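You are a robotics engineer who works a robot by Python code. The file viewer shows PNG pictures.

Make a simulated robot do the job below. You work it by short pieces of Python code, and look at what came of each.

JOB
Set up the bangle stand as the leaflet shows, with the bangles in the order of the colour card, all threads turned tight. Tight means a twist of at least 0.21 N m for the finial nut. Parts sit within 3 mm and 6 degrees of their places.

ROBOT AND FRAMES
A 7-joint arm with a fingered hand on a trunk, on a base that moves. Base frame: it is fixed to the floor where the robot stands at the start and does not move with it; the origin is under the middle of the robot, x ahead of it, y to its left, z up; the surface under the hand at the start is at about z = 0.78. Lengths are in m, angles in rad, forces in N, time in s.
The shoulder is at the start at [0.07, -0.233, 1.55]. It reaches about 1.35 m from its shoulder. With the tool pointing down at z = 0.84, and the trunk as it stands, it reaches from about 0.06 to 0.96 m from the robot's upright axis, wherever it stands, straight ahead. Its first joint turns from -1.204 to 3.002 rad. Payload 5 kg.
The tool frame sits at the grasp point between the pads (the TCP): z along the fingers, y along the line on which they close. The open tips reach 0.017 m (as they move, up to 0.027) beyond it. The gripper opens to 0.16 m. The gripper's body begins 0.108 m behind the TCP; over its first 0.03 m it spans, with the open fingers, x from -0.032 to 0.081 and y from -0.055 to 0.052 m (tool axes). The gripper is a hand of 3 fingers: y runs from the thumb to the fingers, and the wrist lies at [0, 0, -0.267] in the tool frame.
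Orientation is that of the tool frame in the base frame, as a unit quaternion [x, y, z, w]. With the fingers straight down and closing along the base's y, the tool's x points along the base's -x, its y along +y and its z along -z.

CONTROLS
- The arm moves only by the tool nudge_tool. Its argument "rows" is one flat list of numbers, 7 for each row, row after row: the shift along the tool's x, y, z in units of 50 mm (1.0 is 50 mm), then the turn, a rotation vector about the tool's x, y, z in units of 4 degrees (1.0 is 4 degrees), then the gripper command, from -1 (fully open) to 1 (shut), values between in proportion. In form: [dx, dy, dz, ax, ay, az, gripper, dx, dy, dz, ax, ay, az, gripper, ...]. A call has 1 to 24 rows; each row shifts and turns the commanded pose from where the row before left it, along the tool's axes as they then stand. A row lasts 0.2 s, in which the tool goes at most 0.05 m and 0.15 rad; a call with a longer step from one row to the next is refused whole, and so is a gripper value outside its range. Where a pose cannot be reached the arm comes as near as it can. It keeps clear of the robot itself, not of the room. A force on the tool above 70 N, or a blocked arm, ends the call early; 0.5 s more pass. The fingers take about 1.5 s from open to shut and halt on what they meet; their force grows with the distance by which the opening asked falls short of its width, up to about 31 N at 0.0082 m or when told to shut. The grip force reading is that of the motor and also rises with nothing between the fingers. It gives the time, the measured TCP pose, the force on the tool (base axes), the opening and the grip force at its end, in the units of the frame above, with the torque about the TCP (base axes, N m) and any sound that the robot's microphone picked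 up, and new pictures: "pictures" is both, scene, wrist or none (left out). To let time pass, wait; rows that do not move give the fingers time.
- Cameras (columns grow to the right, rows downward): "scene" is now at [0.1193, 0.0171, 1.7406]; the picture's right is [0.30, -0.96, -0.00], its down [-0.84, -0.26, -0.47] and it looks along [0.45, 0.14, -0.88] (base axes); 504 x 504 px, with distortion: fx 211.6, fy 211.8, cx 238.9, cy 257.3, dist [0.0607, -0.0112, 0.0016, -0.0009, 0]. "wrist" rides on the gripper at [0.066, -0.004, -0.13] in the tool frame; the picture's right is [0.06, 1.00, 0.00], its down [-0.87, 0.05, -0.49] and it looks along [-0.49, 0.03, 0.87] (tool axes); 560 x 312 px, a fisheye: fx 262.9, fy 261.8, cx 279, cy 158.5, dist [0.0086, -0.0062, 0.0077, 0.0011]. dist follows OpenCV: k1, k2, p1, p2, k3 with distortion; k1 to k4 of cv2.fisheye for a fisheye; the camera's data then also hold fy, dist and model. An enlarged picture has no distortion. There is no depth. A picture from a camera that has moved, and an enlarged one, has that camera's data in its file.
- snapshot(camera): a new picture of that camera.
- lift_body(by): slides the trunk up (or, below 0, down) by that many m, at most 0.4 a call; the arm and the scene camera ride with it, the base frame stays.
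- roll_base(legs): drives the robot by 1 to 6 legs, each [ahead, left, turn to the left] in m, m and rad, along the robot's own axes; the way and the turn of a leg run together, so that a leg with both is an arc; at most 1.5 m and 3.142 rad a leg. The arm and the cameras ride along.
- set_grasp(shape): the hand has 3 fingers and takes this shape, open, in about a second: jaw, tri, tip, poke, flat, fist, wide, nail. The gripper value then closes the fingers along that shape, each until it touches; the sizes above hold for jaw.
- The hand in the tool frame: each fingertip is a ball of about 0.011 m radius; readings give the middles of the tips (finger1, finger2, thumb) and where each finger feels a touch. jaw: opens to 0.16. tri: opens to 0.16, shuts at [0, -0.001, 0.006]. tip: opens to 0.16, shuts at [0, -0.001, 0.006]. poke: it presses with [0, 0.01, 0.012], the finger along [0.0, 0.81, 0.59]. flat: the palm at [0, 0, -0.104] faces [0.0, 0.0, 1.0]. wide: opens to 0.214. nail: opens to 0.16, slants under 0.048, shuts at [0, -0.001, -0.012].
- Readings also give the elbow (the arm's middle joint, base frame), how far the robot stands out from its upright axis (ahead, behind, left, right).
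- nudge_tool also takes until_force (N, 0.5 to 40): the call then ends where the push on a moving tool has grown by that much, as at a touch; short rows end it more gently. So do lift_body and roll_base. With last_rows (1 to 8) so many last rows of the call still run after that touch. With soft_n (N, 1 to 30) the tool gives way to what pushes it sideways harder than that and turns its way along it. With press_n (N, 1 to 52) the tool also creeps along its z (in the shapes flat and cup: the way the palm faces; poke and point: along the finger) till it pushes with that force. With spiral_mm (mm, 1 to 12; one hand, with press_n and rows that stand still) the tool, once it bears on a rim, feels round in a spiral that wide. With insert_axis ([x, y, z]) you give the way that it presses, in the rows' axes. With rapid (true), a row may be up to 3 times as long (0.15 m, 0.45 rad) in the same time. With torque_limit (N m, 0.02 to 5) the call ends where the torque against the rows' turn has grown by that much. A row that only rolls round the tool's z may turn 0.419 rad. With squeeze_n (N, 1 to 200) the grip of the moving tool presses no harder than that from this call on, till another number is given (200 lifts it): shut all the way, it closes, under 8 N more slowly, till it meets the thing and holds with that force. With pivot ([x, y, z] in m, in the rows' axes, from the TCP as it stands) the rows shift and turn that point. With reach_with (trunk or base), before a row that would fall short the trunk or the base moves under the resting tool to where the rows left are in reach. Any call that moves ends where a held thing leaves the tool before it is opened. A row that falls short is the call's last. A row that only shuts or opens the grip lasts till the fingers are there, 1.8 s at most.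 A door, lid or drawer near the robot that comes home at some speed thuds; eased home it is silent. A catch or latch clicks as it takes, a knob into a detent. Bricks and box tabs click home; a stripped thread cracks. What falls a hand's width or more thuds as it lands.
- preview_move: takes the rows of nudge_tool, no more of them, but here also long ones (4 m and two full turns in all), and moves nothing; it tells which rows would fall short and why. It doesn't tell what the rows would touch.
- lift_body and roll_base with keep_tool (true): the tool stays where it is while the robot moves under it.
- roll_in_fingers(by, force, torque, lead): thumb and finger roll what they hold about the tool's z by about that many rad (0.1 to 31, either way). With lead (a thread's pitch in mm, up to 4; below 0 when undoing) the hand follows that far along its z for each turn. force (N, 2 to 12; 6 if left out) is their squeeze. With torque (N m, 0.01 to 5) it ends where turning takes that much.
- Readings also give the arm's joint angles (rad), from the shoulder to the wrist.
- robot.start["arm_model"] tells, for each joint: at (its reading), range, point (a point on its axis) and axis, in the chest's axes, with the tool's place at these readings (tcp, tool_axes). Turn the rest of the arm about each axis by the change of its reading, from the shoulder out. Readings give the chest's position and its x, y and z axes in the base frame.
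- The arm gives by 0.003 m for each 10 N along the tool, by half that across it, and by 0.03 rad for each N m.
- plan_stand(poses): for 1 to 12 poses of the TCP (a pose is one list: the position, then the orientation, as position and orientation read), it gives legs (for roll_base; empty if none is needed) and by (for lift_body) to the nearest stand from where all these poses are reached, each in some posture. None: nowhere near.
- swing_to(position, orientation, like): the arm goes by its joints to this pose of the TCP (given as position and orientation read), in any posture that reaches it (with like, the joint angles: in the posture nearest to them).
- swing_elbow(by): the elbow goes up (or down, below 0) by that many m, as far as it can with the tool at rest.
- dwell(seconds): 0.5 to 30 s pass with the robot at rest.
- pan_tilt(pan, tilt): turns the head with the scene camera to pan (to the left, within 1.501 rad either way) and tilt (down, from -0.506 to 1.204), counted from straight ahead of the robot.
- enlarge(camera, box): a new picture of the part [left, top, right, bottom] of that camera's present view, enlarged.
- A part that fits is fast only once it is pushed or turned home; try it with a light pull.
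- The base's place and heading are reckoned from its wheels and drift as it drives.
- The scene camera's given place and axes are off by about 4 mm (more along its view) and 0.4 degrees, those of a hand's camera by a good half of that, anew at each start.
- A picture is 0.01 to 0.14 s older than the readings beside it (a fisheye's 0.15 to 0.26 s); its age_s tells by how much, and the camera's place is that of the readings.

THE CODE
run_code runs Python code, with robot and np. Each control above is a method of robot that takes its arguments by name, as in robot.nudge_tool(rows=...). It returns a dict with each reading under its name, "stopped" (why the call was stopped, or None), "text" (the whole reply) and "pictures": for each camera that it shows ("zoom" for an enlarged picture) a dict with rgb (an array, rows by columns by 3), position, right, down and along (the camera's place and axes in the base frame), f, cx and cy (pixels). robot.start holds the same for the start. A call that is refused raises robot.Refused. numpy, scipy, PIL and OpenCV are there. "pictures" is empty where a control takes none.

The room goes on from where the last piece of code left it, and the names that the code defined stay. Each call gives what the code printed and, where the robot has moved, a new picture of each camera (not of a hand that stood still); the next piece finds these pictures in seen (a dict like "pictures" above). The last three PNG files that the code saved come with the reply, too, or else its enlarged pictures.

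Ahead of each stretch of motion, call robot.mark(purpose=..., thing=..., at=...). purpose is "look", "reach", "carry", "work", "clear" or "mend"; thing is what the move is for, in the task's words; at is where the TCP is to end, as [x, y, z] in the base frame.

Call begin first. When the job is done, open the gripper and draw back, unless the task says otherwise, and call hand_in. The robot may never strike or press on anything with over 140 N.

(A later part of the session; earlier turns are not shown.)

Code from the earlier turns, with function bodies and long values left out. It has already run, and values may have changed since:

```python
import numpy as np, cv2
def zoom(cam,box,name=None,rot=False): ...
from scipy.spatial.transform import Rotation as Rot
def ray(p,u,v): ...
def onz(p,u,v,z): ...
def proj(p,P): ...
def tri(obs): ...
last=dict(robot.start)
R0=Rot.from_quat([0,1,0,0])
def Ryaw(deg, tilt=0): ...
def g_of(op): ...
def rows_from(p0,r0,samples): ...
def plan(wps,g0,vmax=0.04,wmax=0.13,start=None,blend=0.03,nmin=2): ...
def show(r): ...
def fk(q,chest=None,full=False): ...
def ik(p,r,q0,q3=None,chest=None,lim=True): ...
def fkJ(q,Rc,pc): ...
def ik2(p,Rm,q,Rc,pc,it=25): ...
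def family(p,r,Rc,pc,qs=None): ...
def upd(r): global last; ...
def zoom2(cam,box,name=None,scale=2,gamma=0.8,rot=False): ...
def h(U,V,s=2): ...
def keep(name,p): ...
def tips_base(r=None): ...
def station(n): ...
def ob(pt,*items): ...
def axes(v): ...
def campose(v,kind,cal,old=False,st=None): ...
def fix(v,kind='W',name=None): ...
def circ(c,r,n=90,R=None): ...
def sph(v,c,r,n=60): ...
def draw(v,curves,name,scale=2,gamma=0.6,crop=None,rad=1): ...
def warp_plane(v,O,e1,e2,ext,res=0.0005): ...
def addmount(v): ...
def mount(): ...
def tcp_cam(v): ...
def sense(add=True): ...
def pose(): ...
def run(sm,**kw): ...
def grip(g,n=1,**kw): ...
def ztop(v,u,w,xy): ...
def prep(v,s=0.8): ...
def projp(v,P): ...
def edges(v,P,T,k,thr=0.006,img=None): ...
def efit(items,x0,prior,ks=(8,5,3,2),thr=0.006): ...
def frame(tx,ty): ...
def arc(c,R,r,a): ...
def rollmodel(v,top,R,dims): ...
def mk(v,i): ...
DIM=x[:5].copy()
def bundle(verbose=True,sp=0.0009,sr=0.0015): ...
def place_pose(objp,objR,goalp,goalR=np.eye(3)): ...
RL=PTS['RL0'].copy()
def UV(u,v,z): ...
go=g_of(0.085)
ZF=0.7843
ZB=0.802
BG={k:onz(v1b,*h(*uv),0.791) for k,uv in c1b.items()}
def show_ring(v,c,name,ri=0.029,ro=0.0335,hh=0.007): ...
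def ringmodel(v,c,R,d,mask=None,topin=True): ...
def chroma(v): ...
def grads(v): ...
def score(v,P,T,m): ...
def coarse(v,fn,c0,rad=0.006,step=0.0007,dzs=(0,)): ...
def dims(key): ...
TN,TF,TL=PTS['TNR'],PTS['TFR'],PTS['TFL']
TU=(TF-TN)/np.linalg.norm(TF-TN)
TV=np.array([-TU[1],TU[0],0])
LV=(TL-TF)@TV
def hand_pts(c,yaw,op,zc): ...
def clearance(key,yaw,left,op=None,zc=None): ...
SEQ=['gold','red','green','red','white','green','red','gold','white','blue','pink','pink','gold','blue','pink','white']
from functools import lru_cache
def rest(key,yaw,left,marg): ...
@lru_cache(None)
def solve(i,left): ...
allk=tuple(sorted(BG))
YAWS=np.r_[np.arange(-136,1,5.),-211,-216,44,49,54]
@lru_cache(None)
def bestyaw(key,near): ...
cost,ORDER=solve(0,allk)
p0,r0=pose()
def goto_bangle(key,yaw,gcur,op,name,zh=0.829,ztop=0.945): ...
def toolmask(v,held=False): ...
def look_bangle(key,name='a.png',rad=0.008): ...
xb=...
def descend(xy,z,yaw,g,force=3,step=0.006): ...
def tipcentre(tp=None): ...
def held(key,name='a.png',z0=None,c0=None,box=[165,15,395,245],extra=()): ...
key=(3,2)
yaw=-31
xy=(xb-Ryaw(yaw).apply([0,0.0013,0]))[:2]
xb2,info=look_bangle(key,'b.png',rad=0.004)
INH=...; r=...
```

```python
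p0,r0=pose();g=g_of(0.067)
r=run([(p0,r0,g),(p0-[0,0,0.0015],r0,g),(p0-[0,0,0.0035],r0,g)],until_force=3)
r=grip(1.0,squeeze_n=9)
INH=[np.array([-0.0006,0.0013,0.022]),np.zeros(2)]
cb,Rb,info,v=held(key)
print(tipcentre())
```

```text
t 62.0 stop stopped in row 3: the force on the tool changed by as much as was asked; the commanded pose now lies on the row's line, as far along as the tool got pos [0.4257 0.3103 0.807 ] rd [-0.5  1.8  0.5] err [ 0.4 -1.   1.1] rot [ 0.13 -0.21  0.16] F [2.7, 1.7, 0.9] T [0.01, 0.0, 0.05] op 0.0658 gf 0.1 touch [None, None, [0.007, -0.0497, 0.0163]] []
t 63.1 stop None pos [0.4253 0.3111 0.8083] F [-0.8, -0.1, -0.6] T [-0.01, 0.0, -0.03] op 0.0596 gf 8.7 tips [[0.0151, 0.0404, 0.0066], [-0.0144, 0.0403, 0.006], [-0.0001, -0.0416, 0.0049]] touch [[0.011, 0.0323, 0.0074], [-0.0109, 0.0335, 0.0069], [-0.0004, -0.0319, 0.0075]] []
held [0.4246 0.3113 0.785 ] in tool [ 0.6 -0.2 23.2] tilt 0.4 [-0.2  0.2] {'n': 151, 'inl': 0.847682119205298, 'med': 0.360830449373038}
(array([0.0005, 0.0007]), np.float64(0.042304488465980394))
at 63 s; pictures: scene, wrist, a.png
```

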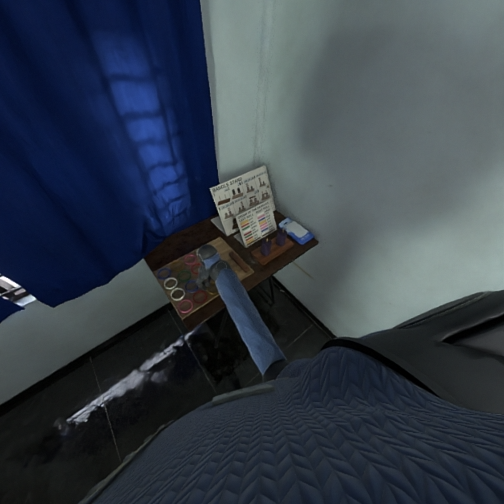

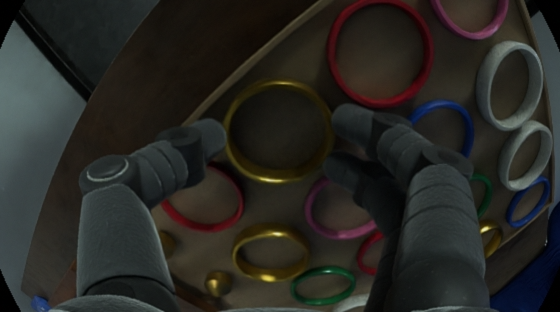

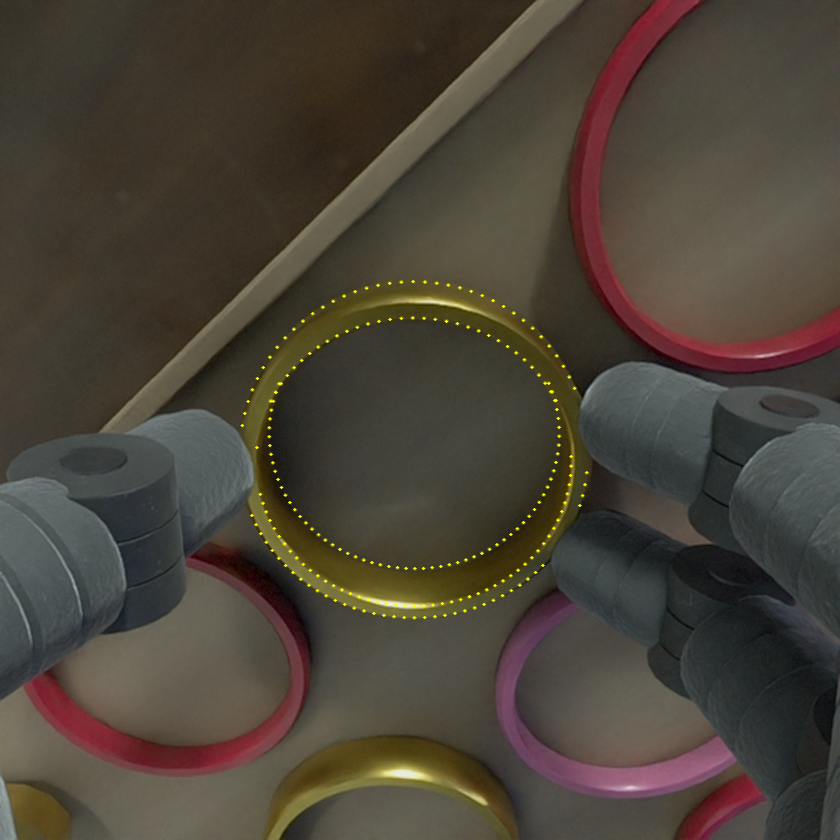

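```python
ROLL={'L':np.array([0.5238,-0.0409,0.8942]),'R':np.array([0.5537,-0.1584,0.8942])}
def yaw_now():
    y0=np.degrees((pose()[1]*R0.inv()).as_euler('zyx')[0]);return y0-360 if y0>100 else y0
def carry(side,yawp,name,zfinal):
    p0,r0=pose();R=Ryaw(yawp);c=ROLL[side];off=R.apply(INH[0]);y0=yaw_now()
    zt=0.929-off[2]
    hov=np.r_[c[:2],0.9015]-off
    w1=p0+[0,0,0.04];w3=np.r_[hov[:2],zt+0.003]
    d=w3-w1;d[2]=0;L=np.linalg.norm(d);e=d/L
    L2=max(0.065,(w3-RL)@e+0.065) if side=='R' else 0.065
    w2=np.r_[(w3-e*L2)[:2],zt]
    f=(L-L2)/L
    sm=plan([(w1,r0,1),(w2,Ryaw(y0+(yawp-y0)*max(f,0.85)),1),(w3,R,1),(hov,R,1)],1,vmax=0.038,wmax=0.13,blend=0.022)
    sm=[(p0+[0,0,0.004],r0,1)]+sm
    pv=robot.preview_move(rows=rows_from(*pose(),sm))['text']
    if 'every row' not in pv: print(len(sm),pv);return None
    robot.mark(purpose='carry',thing=name,at=[float(hov[0]),float(hov[1]),float(zfinal-off[2])])
    return run(sm)
def rolltop(v,top,mask=None):
    Rr,rt,rh,c,H=DIM;o=v['position']-top;az=np.arctan2(o[1],o[0])
    P1,T1=arc(top,np.eye(3),rt,az+np.linspace(-2.3,2.3,70));P2,T2=arc(top-[0,0,c],np.eye(3),Rr,az+np.linspace(-1.3,1.3,30));P3,T3=arc(top,np.eye(3),rh,az+np.linspace(-1.,1.,10))
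    P=np.vstack([P1,P2,P3]);m=np.ones(len(P),bool)
    if mask is not None: m&=mask(P)
    return P,np.vstack([T1,T2,T3]),m
def ringmask(v,c,Rb,d,pad=0.001):
    def m(P):
        o=(v['position']-c)@Rb;Q=(P-c)@Rb;rr=[]
        for z in(0,d[3]):
            t=(z-o[2])/(Q[:,2]-o[2]);rr.append(np.linalg.norm(o[:2]+t[:,None]*(Q[:,:2]-o[:2]),axis=1))
        rr=np.array(rr);return (rr.max(0)<d[0]-pad)|(rr.min(0)>d[2]+pad)
    return m
def hover_check(key,side,name='a.png'):
    cb,Rb,info,v=held(key,None);tm=toolmask(v);rm=ringmask(v,cb,Rb,dims(key));m=lambda P:tm(P)&rm(P)
    c=coarse(v,lambda c:rolltop(v,c,m),ROLL[side],rad=0.005,step=0.0007)
    x,inf2=efit([(v,lambda x:rolltop(v,x,m))],c,[.002,.002,.0015],ks=(3,2,2),thr=0.003)
    print('roll',x,'vs',((x-ROLL[side])*1000).round(1),inf2,'offset',((x-cb)*1000).round(1))
    P,T,k=ringmodel(v,cb,Rb,dims(key),tm);P2,T2,k2=rolltop(v,x,m)
    draw(v,[P[k],P2[k2]],name,scale=1.5)
    return cb,Rb,x,info,inf2
STACK={'L':ZB,'R':ZB}
r=carry('L',-31,'gold bangle onto the left roll',STACK['L'])
if r: cb,Rb,xr,i1,i2=hover_check(key,'L')
```

```text
t 66.6 stop None pos [ 0.525  -0.0423  0.9238] rd [0.5 0.9 0.9] err [ 0.5 -1.2 -0.9] rot [-0.04  0.01 -0.36] F [1.2, -0.3, 0.2] T [0.0, 0.01, -0.01] op 0.0593 gf 9.0 touch [[0.0112, 0.0329, 0.0084], [-0.0108, 0.0334, 0.0084], [-0.0003, -0.0322, 0.0072]] []
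held [ 0.5251 -0.0425  0.9   ] in tool [-0.2 -0.1 23.9] tilt 1.2 [0.4 1.1] {'n': 157, 'inl': 0.8853503184713376, 'med': 0.26333180122166294}
roll [ 0.5248 -0.0424  0.8917] vs [ 1.  -1.5 -2.5] {'n': 60, 'inl': 0.9833333333333333, 'med': 0.19172148840363856} offset [-0.3  0.  -8.3]
at 67 s; pictures: scene, wrist, a.png
```

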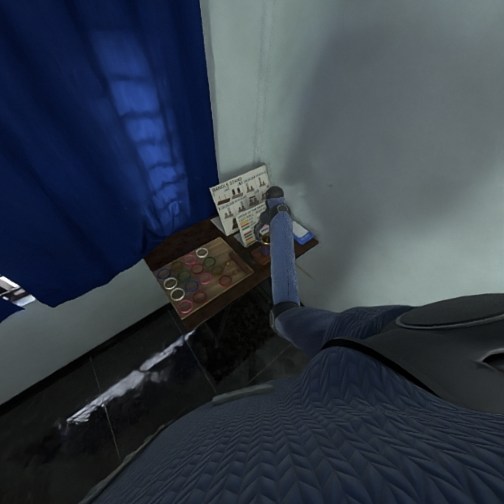

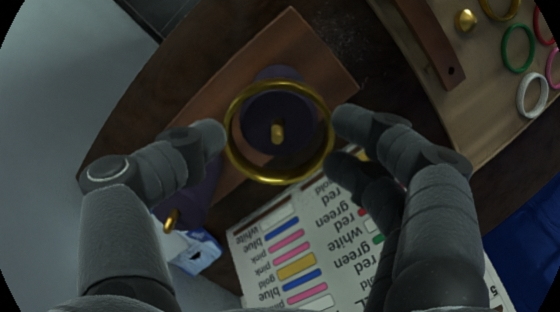

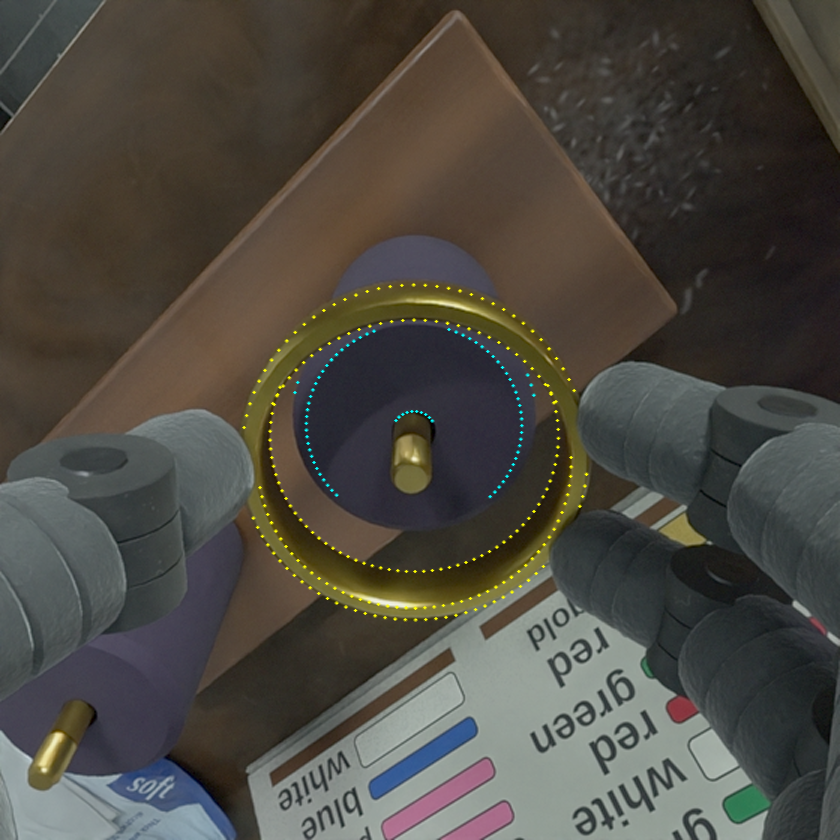

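```python
def lower(key,side,cb,Rb,xr,force=3.5,extra=0.002):
    zt=xr[2]-DIM[4]+(STACK[side]-ZB)
    p0,r0=pose()
    # level at most 3 degrees of a lean, about the bangle's middle
    w=np.cross(Rb[:,2],[0,0,1]);a=np.linalg.norm(w);D=Rot.from_rotvec(w/a*min(a,0.05)*(a>0.02))
    up=Rot.from_matrix(np.eye(3))
    Ra=D*r0;pa=np.r_[xr[:2],cb[2]-0.004]+D.apply(p0-cb)
    pb=pa-[0,0,cb[2]-0.004-zt+extra]
    L=pa[2]-pb[2];n=max(2,int(np.ceil((L-0.004)/0.01)))
    sm=[(pa,Ra,1)]+[(pa-[0,0,(L-0.004)*(i+1)/n],Ra,1) for i in range(n)]+[(pb+[0,0,0.002],Ra,1),(pb,Ra,1)]
    r=run(sm,until_force=force)
    print('short of the expected seat by %.1f mm'%((pose()[0][2]-pb[2]-extra)*1000))
    return r,(pose()[0][2]-pb[2]-extra)
def seat_check(key,side,name='a.png'):
    cb,Rb,info,v=held(key,None,box=[150,40,410,300]);tm=toolmask(v)
    c=coarse(v,lambda c:rolltop(v,c,tm),ROLL[side],rad=0.004,step=0.0006,dzs=(-0.002,0,0.002))
    x,inf2=efit([(v,lambda x:rolltop(v,x,tm))],c,[.002,.002,.002],ks=(4,3,2,2),thr=0.003)
    print('roll',x,inf2,'bangle minus roll (mm)',((cb-x+[0,0,DIM[4]])*1000).round(1),'expected height',round((STACK[side]-ZB)*1000,1))
    return cb,Rb,x,v
def held(key,name='a.png',c0=None,box=[165,15,395,245],side=None):
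    v=fix(keep('tmp',zoom2('wrist',box)),'W');d=dims(key);tm=toolmask(v);p,R=pose();m=tm
    if side:
        top=ROLL[side]
        def m(P):
            o=v['position'];ok=tm(P)
            for z in np.arange(0,0.09,0.006):
                t=(top[2]-z-o[2])/(P[:,2]-o[2]);Q=o+t[:,None]*(P-o)
                ok&=~((np.linalg.norm(Q[:,:2]-top[:2],axis=1)<0.0285)&(t<1))
            return ok
    Rm=R.as_matrix()@np.diag([1,-1,-1])
    c0=p+R.apply(INH[0] if c0 is None else c0);Rm=Rm@frame(*INH[1])
    c=coarse(v,lambda c:ringmodel(v,c,Rm,d,m),c0,rad=0.004,step=0.0008,dzs=(-0.002,0,0.002))
    x,info=efit([(v,lambda x:ringmodel(v,x[:3],Rm@frame(*x[3:]),d,m))],np.r_[c,0,0],[.002,.002,.002,.04,.04],ks=(5,4,3,2,2))
    Rb=Rm@frame(*x[3:]);ct=R.inv().apply(x[:3]-p);tilt=np.degrees(np.arccos(Rb[2,2]))
    INH[0]=ct;INH[1]=INH[1]+x[3:]
    print('held',x[:3],'in tool',(ct*1000).round(1),'tilt',tilt.round(1),np.degrees(INH[1]).round(1),info)
    P,T,k=ringmodel(v,x[:3],Rb,d,m)
    if name: draw(v,[P[k]],name,scale=1.5)
    v['_ring']=P[k]
    return x[:3],Rb,info,v
def seat_check(key,side,name='a.png'):
    cb,Rb,info,v=held(key,None,box=[150,40,410,300],side=side);tm=toolmask(v)
    c=coarse(v,lambda c:rolltop(v,c,tm),ROLL[side],rad=0.004,step=0.0006,dzs=(-0.002,0,0.002))
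    x,inf2=efit([(v,lambda x:rolltop(v,x,tm))],c,[.002,.002,.002],ks=(4,3,2,2),thr=0.003)
    print('roll',x,inf2,'bangle minus roll (mm)',((cb-x+[0,0,DIM[4]])*1000).round(1),'expected height',round((STACK[side]-ZB)*1000,1))
    P2,T2,k2=rolltop(v,x,tm)
    if name: draw(v,[v['_ring'],P2[k2]],name,scale=1.5)
    return cb-x+[0,0,DIM[4]]
r,sh=lower(key,'L',cb,Rb,xr)
off=seat_check(key,'L')
```

```text
t 71.3 stop None pos [ 0.5232 -0.0409  0.8235] rd [ 0.4 -0.4 -0.8] err [-1.7  1.7  2.1] rot [ 0.   -0.    0.12] F [-0.8, 0.1, 1.2] T [-0.01, 0.02, -0.03] op 0.0593 gf 9.4 touch [[0.0108, 0.0331, 0.0084], [-0.011, 0.0311, 0.0066], [0.0003, -0.0321, 0.0071]] []
short of the expected seat by 0.1 mm
held [ 0.5268 -0.04    0.8016] in tool [-3.   2.4 21.9] tilt 4.5 [-1.  -3.2] {'n': 28, 'inl': 0.8928571428571429, 'med': 0.2921932827475947}
roll [ 0.523  -0.0409  0.8922] {'n': 89, 'inl': 0.9887640449438202, 'med': 0.16195867001191058} bangle minus roll (mm) [3.7 0.9 1.5] expected height 0.0
at 71 s; pictures: scene, wrist, a.png
```

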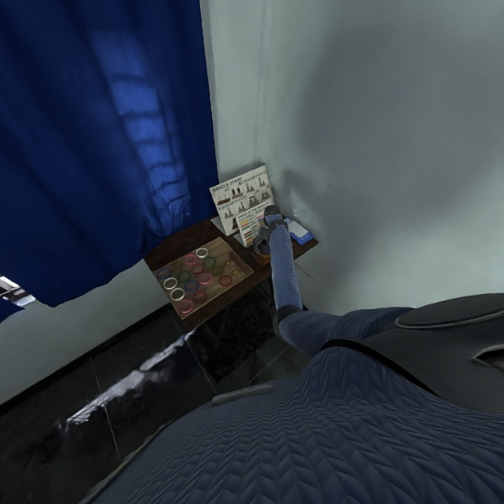

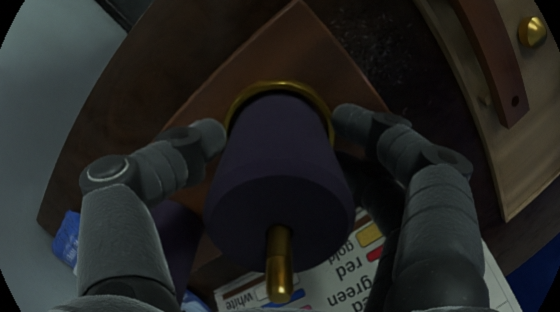

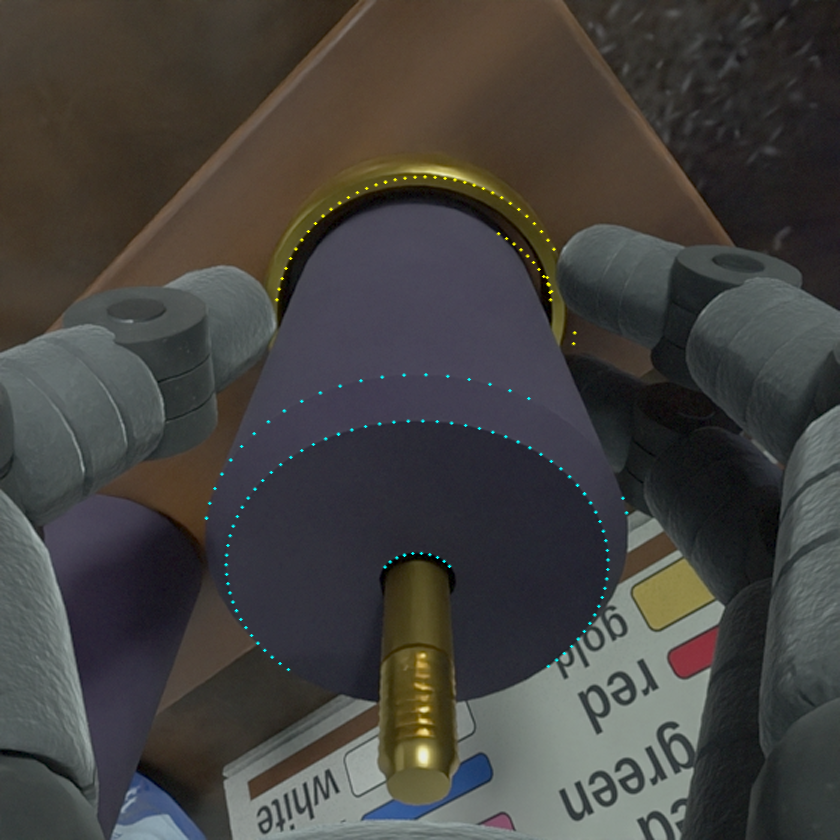

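```python
def seat_check(key,side,name='a.png'):
    v=fix(keep('tmp',zoom2('wrist',[150,40,410,300])),'W');tm=toolmask(v);p,R=pose()
    cb=p+R.apply(INH[0]);Rb=R.as_matrix()@np.diag([1,-1,-1])@frame(*INH[1])
    c=coarse(v,lambda c:rolltop(v,c,tm),ROLL[side],rad=0.004,step=0.0006,dzs=(-0.002,0,0.002))
    x,inf2=efit([(v,lambda x:rolltop(v,x,tm))],c,[.002,.002,.002],ks=(4,3,2,2),thr=0.003)
    off=cb-x+[0,0,DIM[4]-(STACK[side]-ZB)]
    print('roll',x,inf2,'bangle off its seat (mm)',(off*1000).round(1))
    P2,T2,k2=rolltop(v,x,tm);P,T,k=ringmodel(v,cb,Rb,dims(key),tm)
    if name: draw(v,[P[k][::2],P2[k2]],name,scale=1.5)
    return off
GO=g_of(0.080)
def release(key,side,name):
    p0,r0=pose();robot.mark(purpose='clear',thing=name,at=[float(p0[0]),float(p0[1]),0.95])
    r=grip(GO);STACK[side]+=dims(key)[3];DONE.append(key);return r
DONE=[]
release((3,2),'L','gold bangle')
key=(3,1);yaw=-131
r=goto_bangle(key,yaw,GO,0.070,'red bangle, second on the left roll',zh=0.828)
if r: xb,info=look_bangle(key)
Bx=zoom2('scene',[245,215,300,270],'b.png')
```

```text
t 72.5 stop None pos [ 0.5232 -0.0411  0.8232] F [-0.2, -0.3, -0.5] T [0.03, 0.0, 0.0] op 0.0792 gf 0.1 tips [[0.015, 0.0506, 0.0058], [-0.0149, 0.0501, 0.0063], [-0.0008, -0.0517, 0.0055]] touch None []
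t 76.6 stop None pos [0.4047 0.3907 0.8253] rd [-0.5  0.5 -0.3] err [ 0.1 -1.3 -2.7] rot [-0.01 -0.12  0.05] F [0.3, -0.3, 0.3] T [0.0, 0.01, 0.01] op 0.0704 gf 0.1 touch None []
bangle [0.4063 0.3908 0.7851] vs plan [ 0.7 -0.4  0.8] {'n': 162, 'inl': 0.9259259259259259, 'med': 0.463699662923876}
at 77 s; pictures: scene, wrist, a.png, b.png
```

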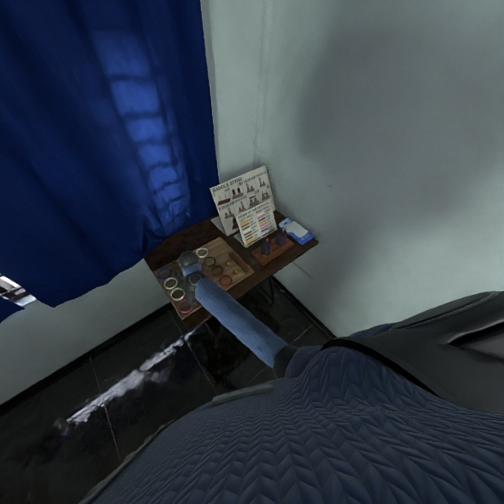

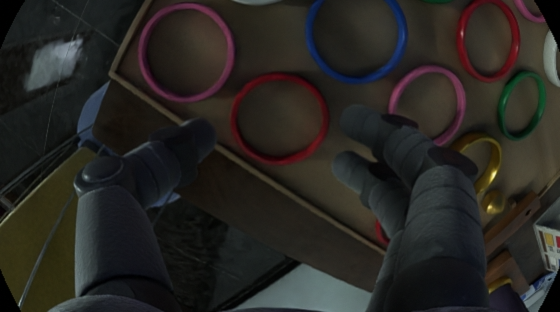

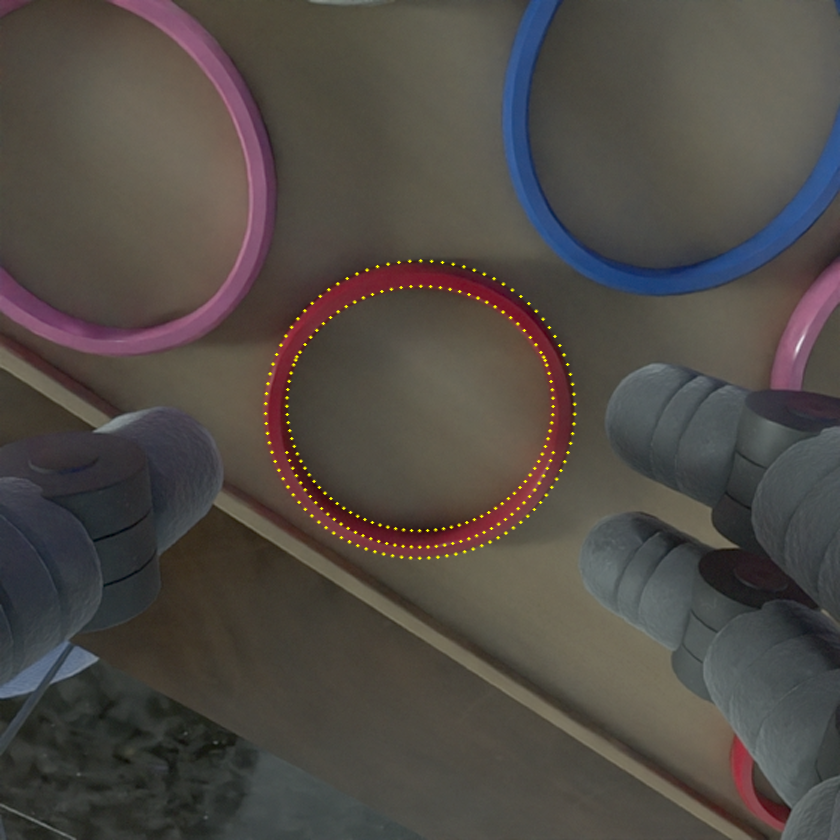

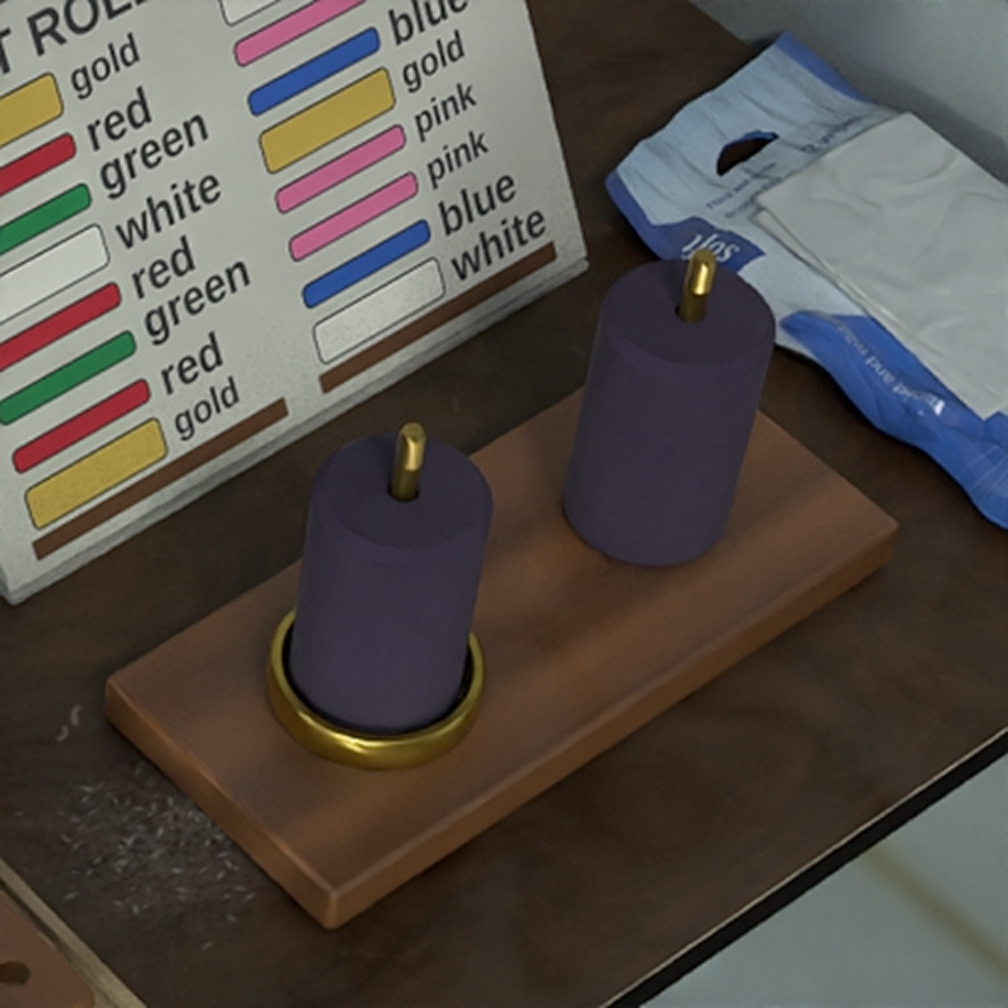

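```python
def go_down(key,yaw,xb,op,lift=0.0,dxy=(0,0)):
    xy=(xb-Ryaw(yaw).apply([dxy[0],0.0010+dxy[1],0]))[:2]
    r=descend(xy,xb[2]+0.017+lift-(0.003 if lift==0 else 0),yaw,g_of(op),force=3,step=0.005)
    xb2,info=look_bangle(key,'b.png',rad=0.004)
    t=pose()[1].inv().apply(xb2-pose()[0]);print('in tool',(t*1000).round(1),'tips',last['fingertips'])
    return r,t,info
r,t,info=go_down(key,yaw,xb,0.070)
```

```text
t 78.5 stop stopped in row 6: the force on the tool changed by as much as was asked; the commanded pose now lies on the row's line, as far along as the tool got pos [0.404  0.3896 0.8033] rd [0.7 2.1 1.8] err [-1.5 -1.8  4.1] rot [-0.12 -0.37  0.18] F [-0.4, 0.6, 1.2] T [-0.1, -0.09, 0.0] op 0.0705 gf 0.0 touch [None, [-0.0163, 0.0458, 0.0193], None] []
bangle [0.4049 0.3882 0.7838] vs plan [-0.8 -2.9 -0.5] {'n': 158, 'inl': 0.8860759493670886, 'med': 0.33229756587898535}
in tool [-0.6  1.5 19.5] tips [[0.0155, 0.045, 0.0067], [-0.0157, 0.0462, 0.006], [0.0001, -0.0471, 0.0054]]
at 79 s; pictures: scene, wrist, b.png
```

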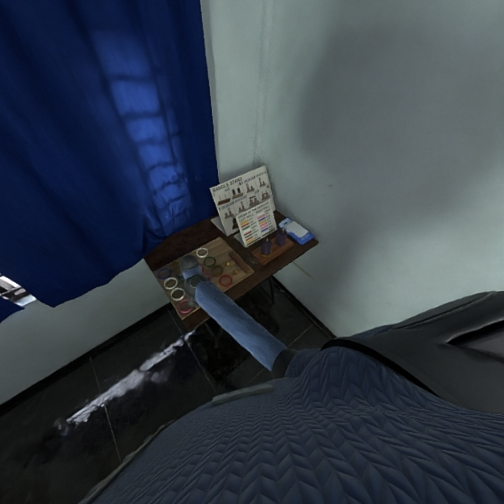

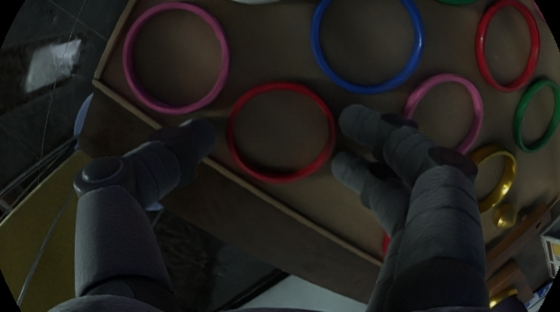

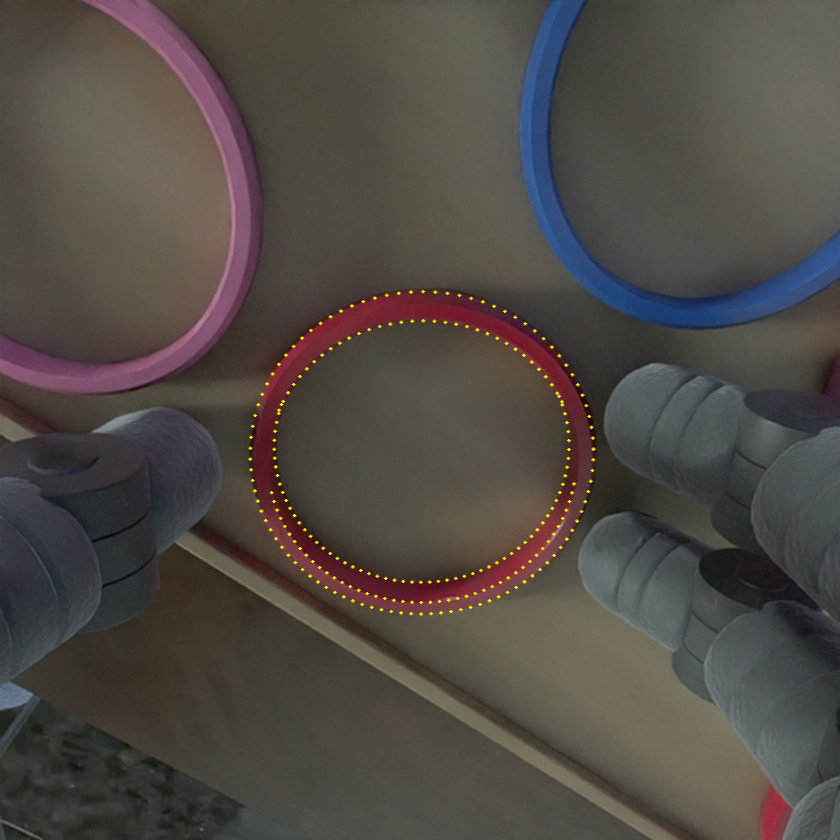

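```python
r=grip(1.0,squeeze_n=8)
INH=[np.array([0,0.0005,t[2]]),np.zeros(2)]
cb,Rb,info,v=held(key,'b.png')
p0,r0=pose()
robot.mark(purpose='carry',thing='red bangle onto the left roll',at=[0.524,-0.041,0.836])
r=run([(p0+[0,0,0.004],r0,1),(p0+[0,0,0.011],r0,1)])
cb,Rb,info,v=held(key);print(last['fingertips'])
```

```text
t 79.4 stop None pos [0.4039 0.3897 0.8036] F [0.7, -0.9, 3.2] T [-0.02, -0.01, 0.03] op 0.0598 gf 5.1 tips [[0.015, 0.0401, 0.0059], [-0.015, 0.0399, 0.0069], [-0.0004, -0.0419, 0.0045]] touch [[0.0121, 0.0364, 0.0137], [-0.0144, 0.0359, 0.015], [-0.0001, -0.0375, 0.013]] []
held [0.404  0.3886 0.7828] in tool [-0.9  0.7 20.7] tilt 1.6 [0.2 1.7] {'n': 161, 'inl': 0.7577639751552795, 'med': 0.42450678927611013}
t 80.6 stop stopped in row 2: the held thing left the tool; the commanded pose is now the measured one pos [0.404  0.392  0.8167] rd [ 0.6 -0.9 -0.5] err [0.1 2.2 2.1] rot [ 0.11  0.17 -0.14] F [0.7, 1.1, -0.8] T [0.01, 0.01, 0.02] op 0.0347 gf 0.1 touch None []
held [0.4013 0.3941 0.7906] in tool [-0.2 -3.5 26.1] tilt 6.9 [0.9 7. ] {'n': 91, 'inl': 0.8571428571428571, 'med': 0.24966665683948494}
[[0.015, 0.0294, 0.0059], [-0.0142, 0.0286, 0.0054], [0.0004, -0.028, 0.0054]]
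at 81 s; pictures: scene, wrist, b.png, a.png
```

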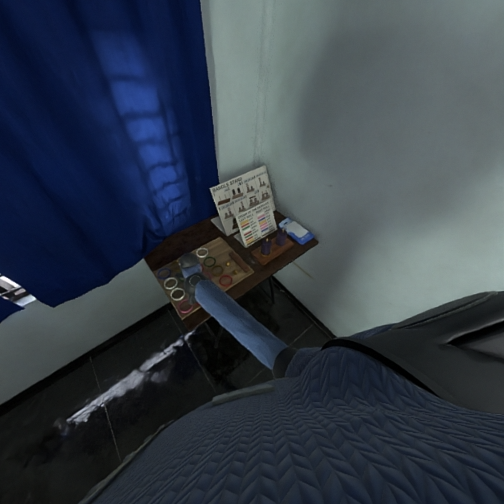

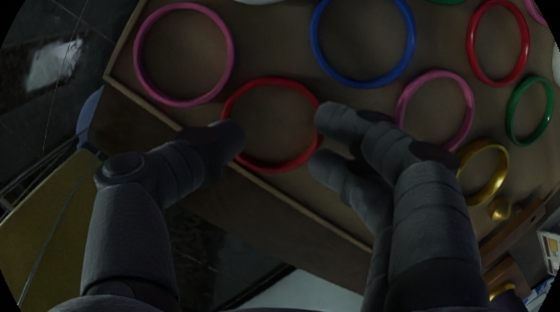

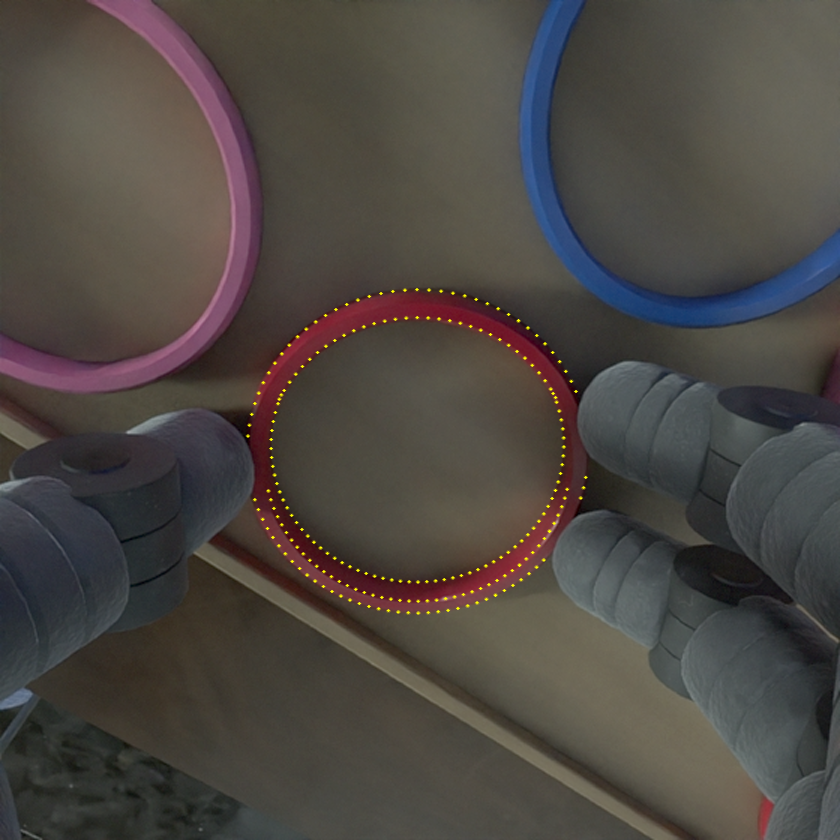

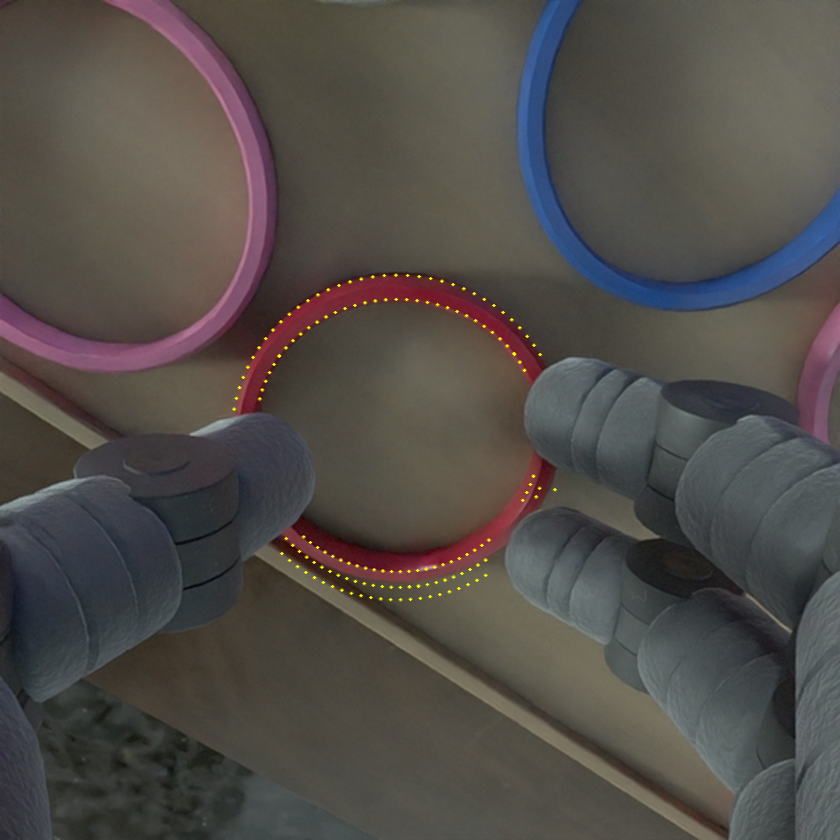

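```python
p0,r0=pose()
robot.mark(purpose='mend',thing='red bangle',at=[float(p0[0]),float(p0[1]),0.835])
g=g_of(0.07)
r=run([(p0+[0,0,0.008],r0,g),(p0+[0,0,0.018],r0,g)])
r=upd(robot.set_grasp(shape='nail'));sense();print(r['text'])
r=grip(g_of(0.072))
xb,info=look_bangle(key,rad=0.008)
Bx=zoom2('scene',[165,235,225,300],'b.png')
```

```text
t 81.5 stop None pos [0.4029 0.3921 0.8311] rd [0.2 0.9 1.9] err [-1.1  0.1 -3.5] rot [-0.03 -0.02  0.08] F [-0.3, 0.3, 0.1] T [0.01, 0.03, 0.0] op 0.0687 gf 0.1 touch None []
time: 82.4
position: [0.4034, 0.393, 0.833]
orientation: [0.909, 0.416, 0.001, 0.0]
ft_force: [0.3, 0.8, 0.4]
ft_torque: [0.02, -0.01, -0.01]
opening: 0.1601
grasp_force: 0.1
shape: nail
fingertips: [[0.0149, 0.0887, 0.0071], [-0.0149, 0.0884, 0.0066], [-0.0002, -0.0909, 0.0067]]
joint angles: [0.176, 0.063, -0.489, 1.705, 0.487, -1.859, 0.705]
elbow: [-0.0614, 0.1967, 1.0027]
trunk travel left (down, up): [-0.94, 0.0]
robot x, y, heading: [-0.265, 0.4508, -0.01]
stands out: [0.758, 0.28, 0.28, 0.331]
chest position: [-0.2555, 0.4506, 1.5498]
chest axes: [[0.9999, -0.0134, -0.003], [0.0134, 0.9999, 0.0021], [0.0029, -0.0021, 1.0]]
head pan, tilt: [-0.398, 0.902]
stops so far: 1, the hardest at 76 N
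t 84.8 stop None pos [0.4033 0.3922 0.8313] F [-0.2, 0.6, -0.1] T [0.02, 0.0, 0.01] op 0.0717 gf 0.2 tips [[0.0158, 0.0457, 0.0052], [-0.0149, 0.0468, 0.0064], [0.0, -0.0482, 0.0051]] touch None []
bangle [0.402  0.3936 0.7842] vs plan [-3.6  2.4 -0.1] {'n': 170, 'inl': 0.9058823529411765, 'med': 0.3871140288197783}
at 85 s; pictures: scene, wrist, a.png, b.png
```

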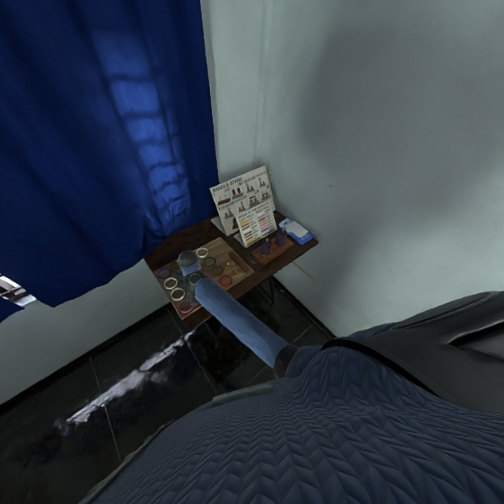

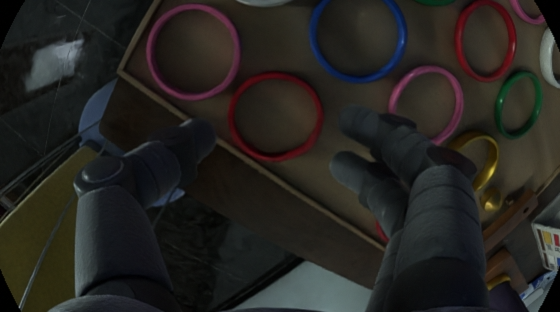

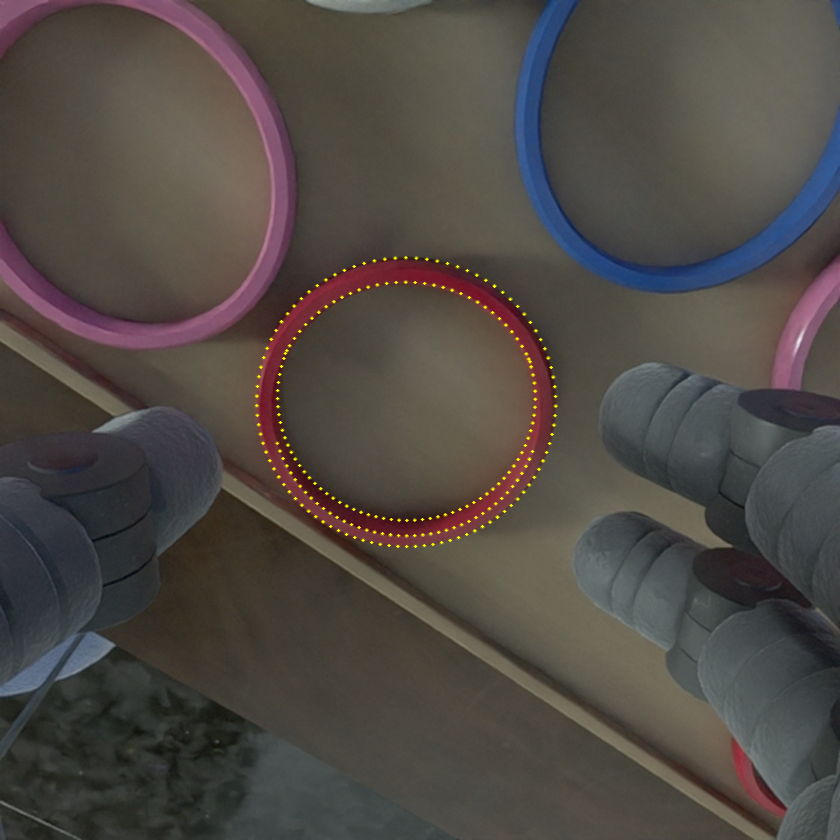

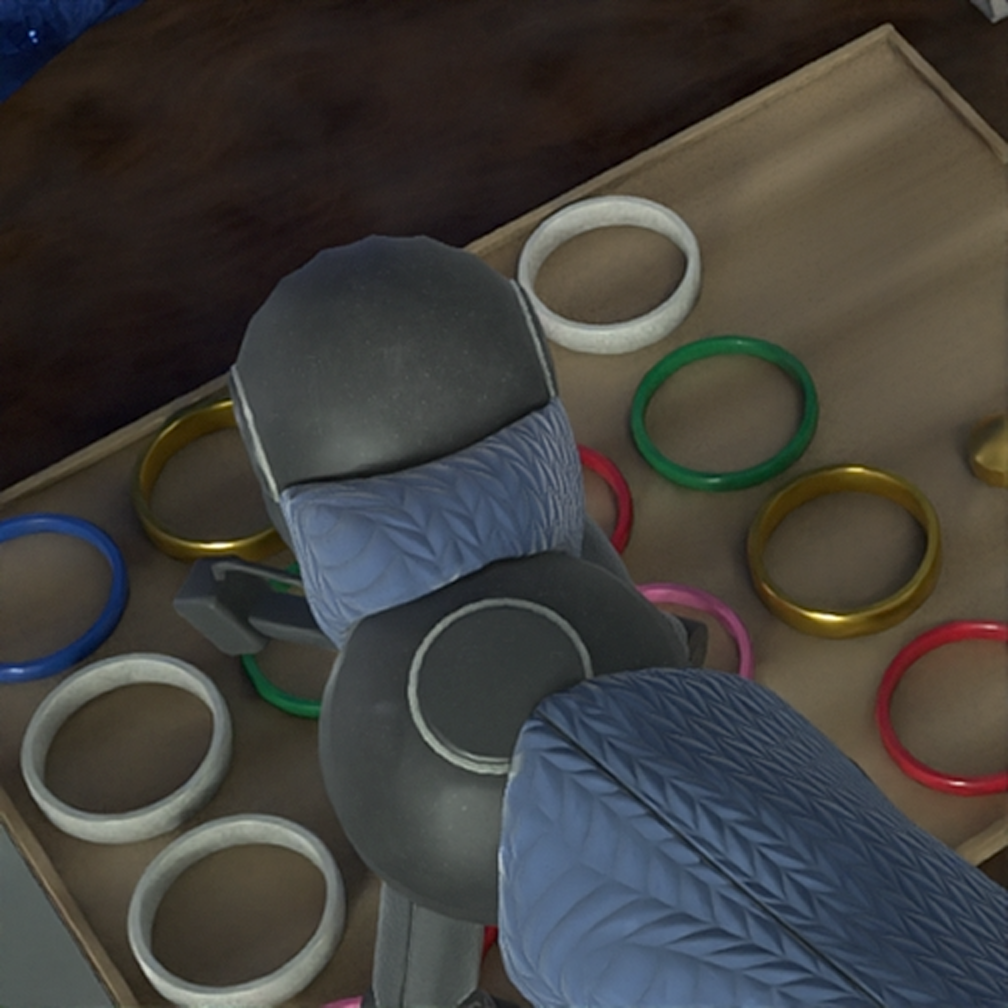

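```python
def survey(keys,box=[100,0,460,200]):
    v=fix(keep('tmp',zoom2('wrist',box)),'W');tm=toolmask(v);out={}
    for k in keys:
        d=dims(k);uv=projp(v,circ(BG[k],0.034))
        if ((uv>0)&(uv<560)).all(1).mean()<0.6: continue
        c=coarse(v,lambda c:ringmodel(v,c,np.eye(3),d,tm),BG[k],rad=0.006,step=0.0008)
        x,info=efit([(v,lambda x:ringmodel(v,np.r_[x,ZF],np.eye(3),d,tm))],c[:2],[.002,.002],ks=(3,2,2))
        if info['inl']>0.75 and info['n']>50: out[k]=np.r_[x,ZF];print(k,((out[k]-BG[k])*1000).round(1),info)
    return v,out
v,out=survey([(3,1),(3,0),(2,1),(2,2)])
BG.update(out)
rim=[TN+TU*a+TV*b for a in(0,0.0045) for b in np.linspace(0.2,LV,80)]
def footprint(c,yaw,op,dy=0.001):
    R=Ryaw(yaw);y=op/2+0.0115;F=[]
    for x,s in((0.015,1),(-0.015,1),(0,-1)):
        cen=np.array([x,s*y-dy,0]);F.append(circ(c+R.apply(cen)+[0,0,0.005],0.009,16))
        F.append(c+[0,0,0.005]+R.apply(cen+np.array([[a,s*b,0] for a in(-.007,0,.007) for b in(0,.004,.008)])))
    return np.vstack(F)
draw(v,[np.array(rim),footprint(BG[key],-135,0.067)],'a.png')
```

```text
(3, 1) [-3.5  2.4  0. ] {'n': 168, 'inl': 0.875, 'med': 0.22021870643683158}
(3, 0) [ 1.4 -1.5  0. ] {'n': 164, 'inl': 0.8475609756097561, 'med': 0.34863570371666497}
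(2, 1) [ 0.3 -1.   0. ] {'n': 152, 'inl': 0.9736842105263158, 'med': 0.33080650999980854}
(2, 2) [-0.1 -0.7  0. ] {'n': 102, 'inl': 0.9607843137254902, 'med': 0.4291088579267224}
at 85 s; pictures: a.png
```

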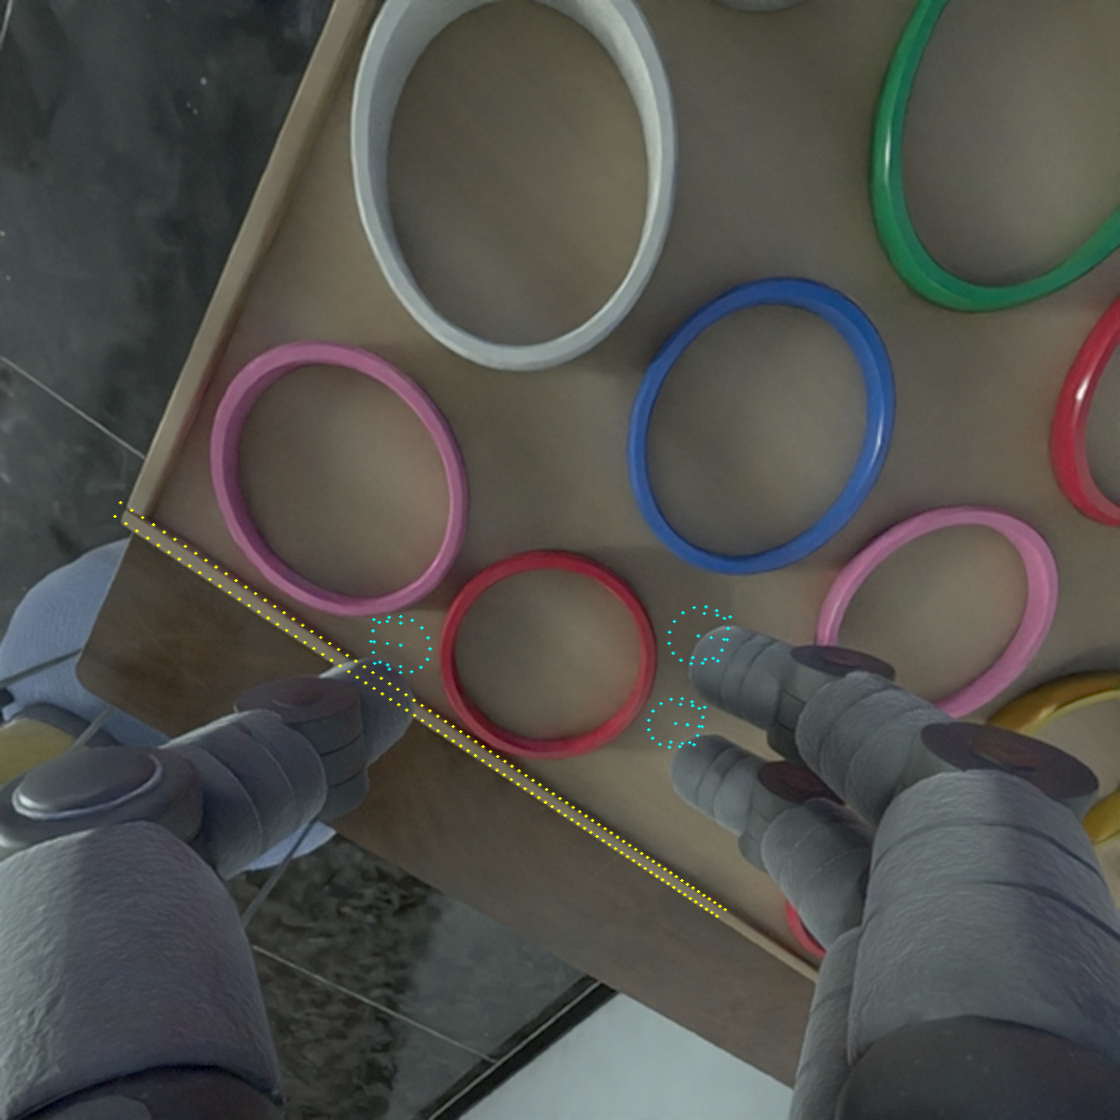

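```python
def go_press(key,yaw,xb,op,press=0.005,dxy=(0,0),tilt=0.0):
    R=Ryaw(yaw)*Rot.from_euler('x',tilt,degrees=True)
    xy=(xb-Ryaw(yaw).apply([dxy[0],0.0010+dxy[1],0]))[:2];g=g_of(op)
    p0,r0=pose();z=xb[2]+0.016;dz=p0[2]-z
    sm=[(np.r_[xy,p0[2]-0.004],R,g)]
    n=max(2,int(np.ceil((dz-0.004)/0.005)))
    sm+=[(np.r_[xy,p0[2]-0.004-(dz-0.004)*(i+1)/n],R,g) for i in range(n)]
    sm+=[(np.r_[xy,z-press*f],R,g) for f in(0.5,1.0)]
    r=run(sm,until_force=3,last_rows=2)
    xb2,info=look_bangle(key,'b.png',rad=0.004)
    t=pose()[1].inv().apply(xb2-pose()[0]);print('in tool',(t*1000).round(1),'tips',last['fingertips'])
    return r,t,info
yaw=-132
robot.mark(purpose='mend',thing='red bangle',at=[float(xb[0]),float(xb[1]),0.80])
r,t,info=go_press(key,yaw,xb,0.0685)
```

```text
t 87.3 stop stopped in row 9: the force on the tool changed by as much as was asked; the commanded pose now lies on the row's line, as far along as the tool got pos [0.4008 0.3914 0.8018] rd [ 1.2  0.9 -0.3] err [-0.5 -2.9  6.6] rot [ 0.04 -0.19  0.09] F [0.4, -0.4, 1.2] T [0.0, -0.02, -0.03] op 0.0684 gf 0.0 touch [None, [-0.0166, 0.044, 0.0163], None] []
bangle [0.4004 0.393  0.7846] vs plan [-1.8 -0.5  0.3] {'n': 172, 'inl': 0.8255813953488372, 'med': 0.3999724230665182}
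in tool [ 0.9 -1.4 17.3] tips [[0.0155, 0.0435, 0.0036], [-0.015, 0.0444, 0.0033], [-0.0002, -0.046, 0.0023]]
at 87 s; pictures: scene, wrist, b.png
```

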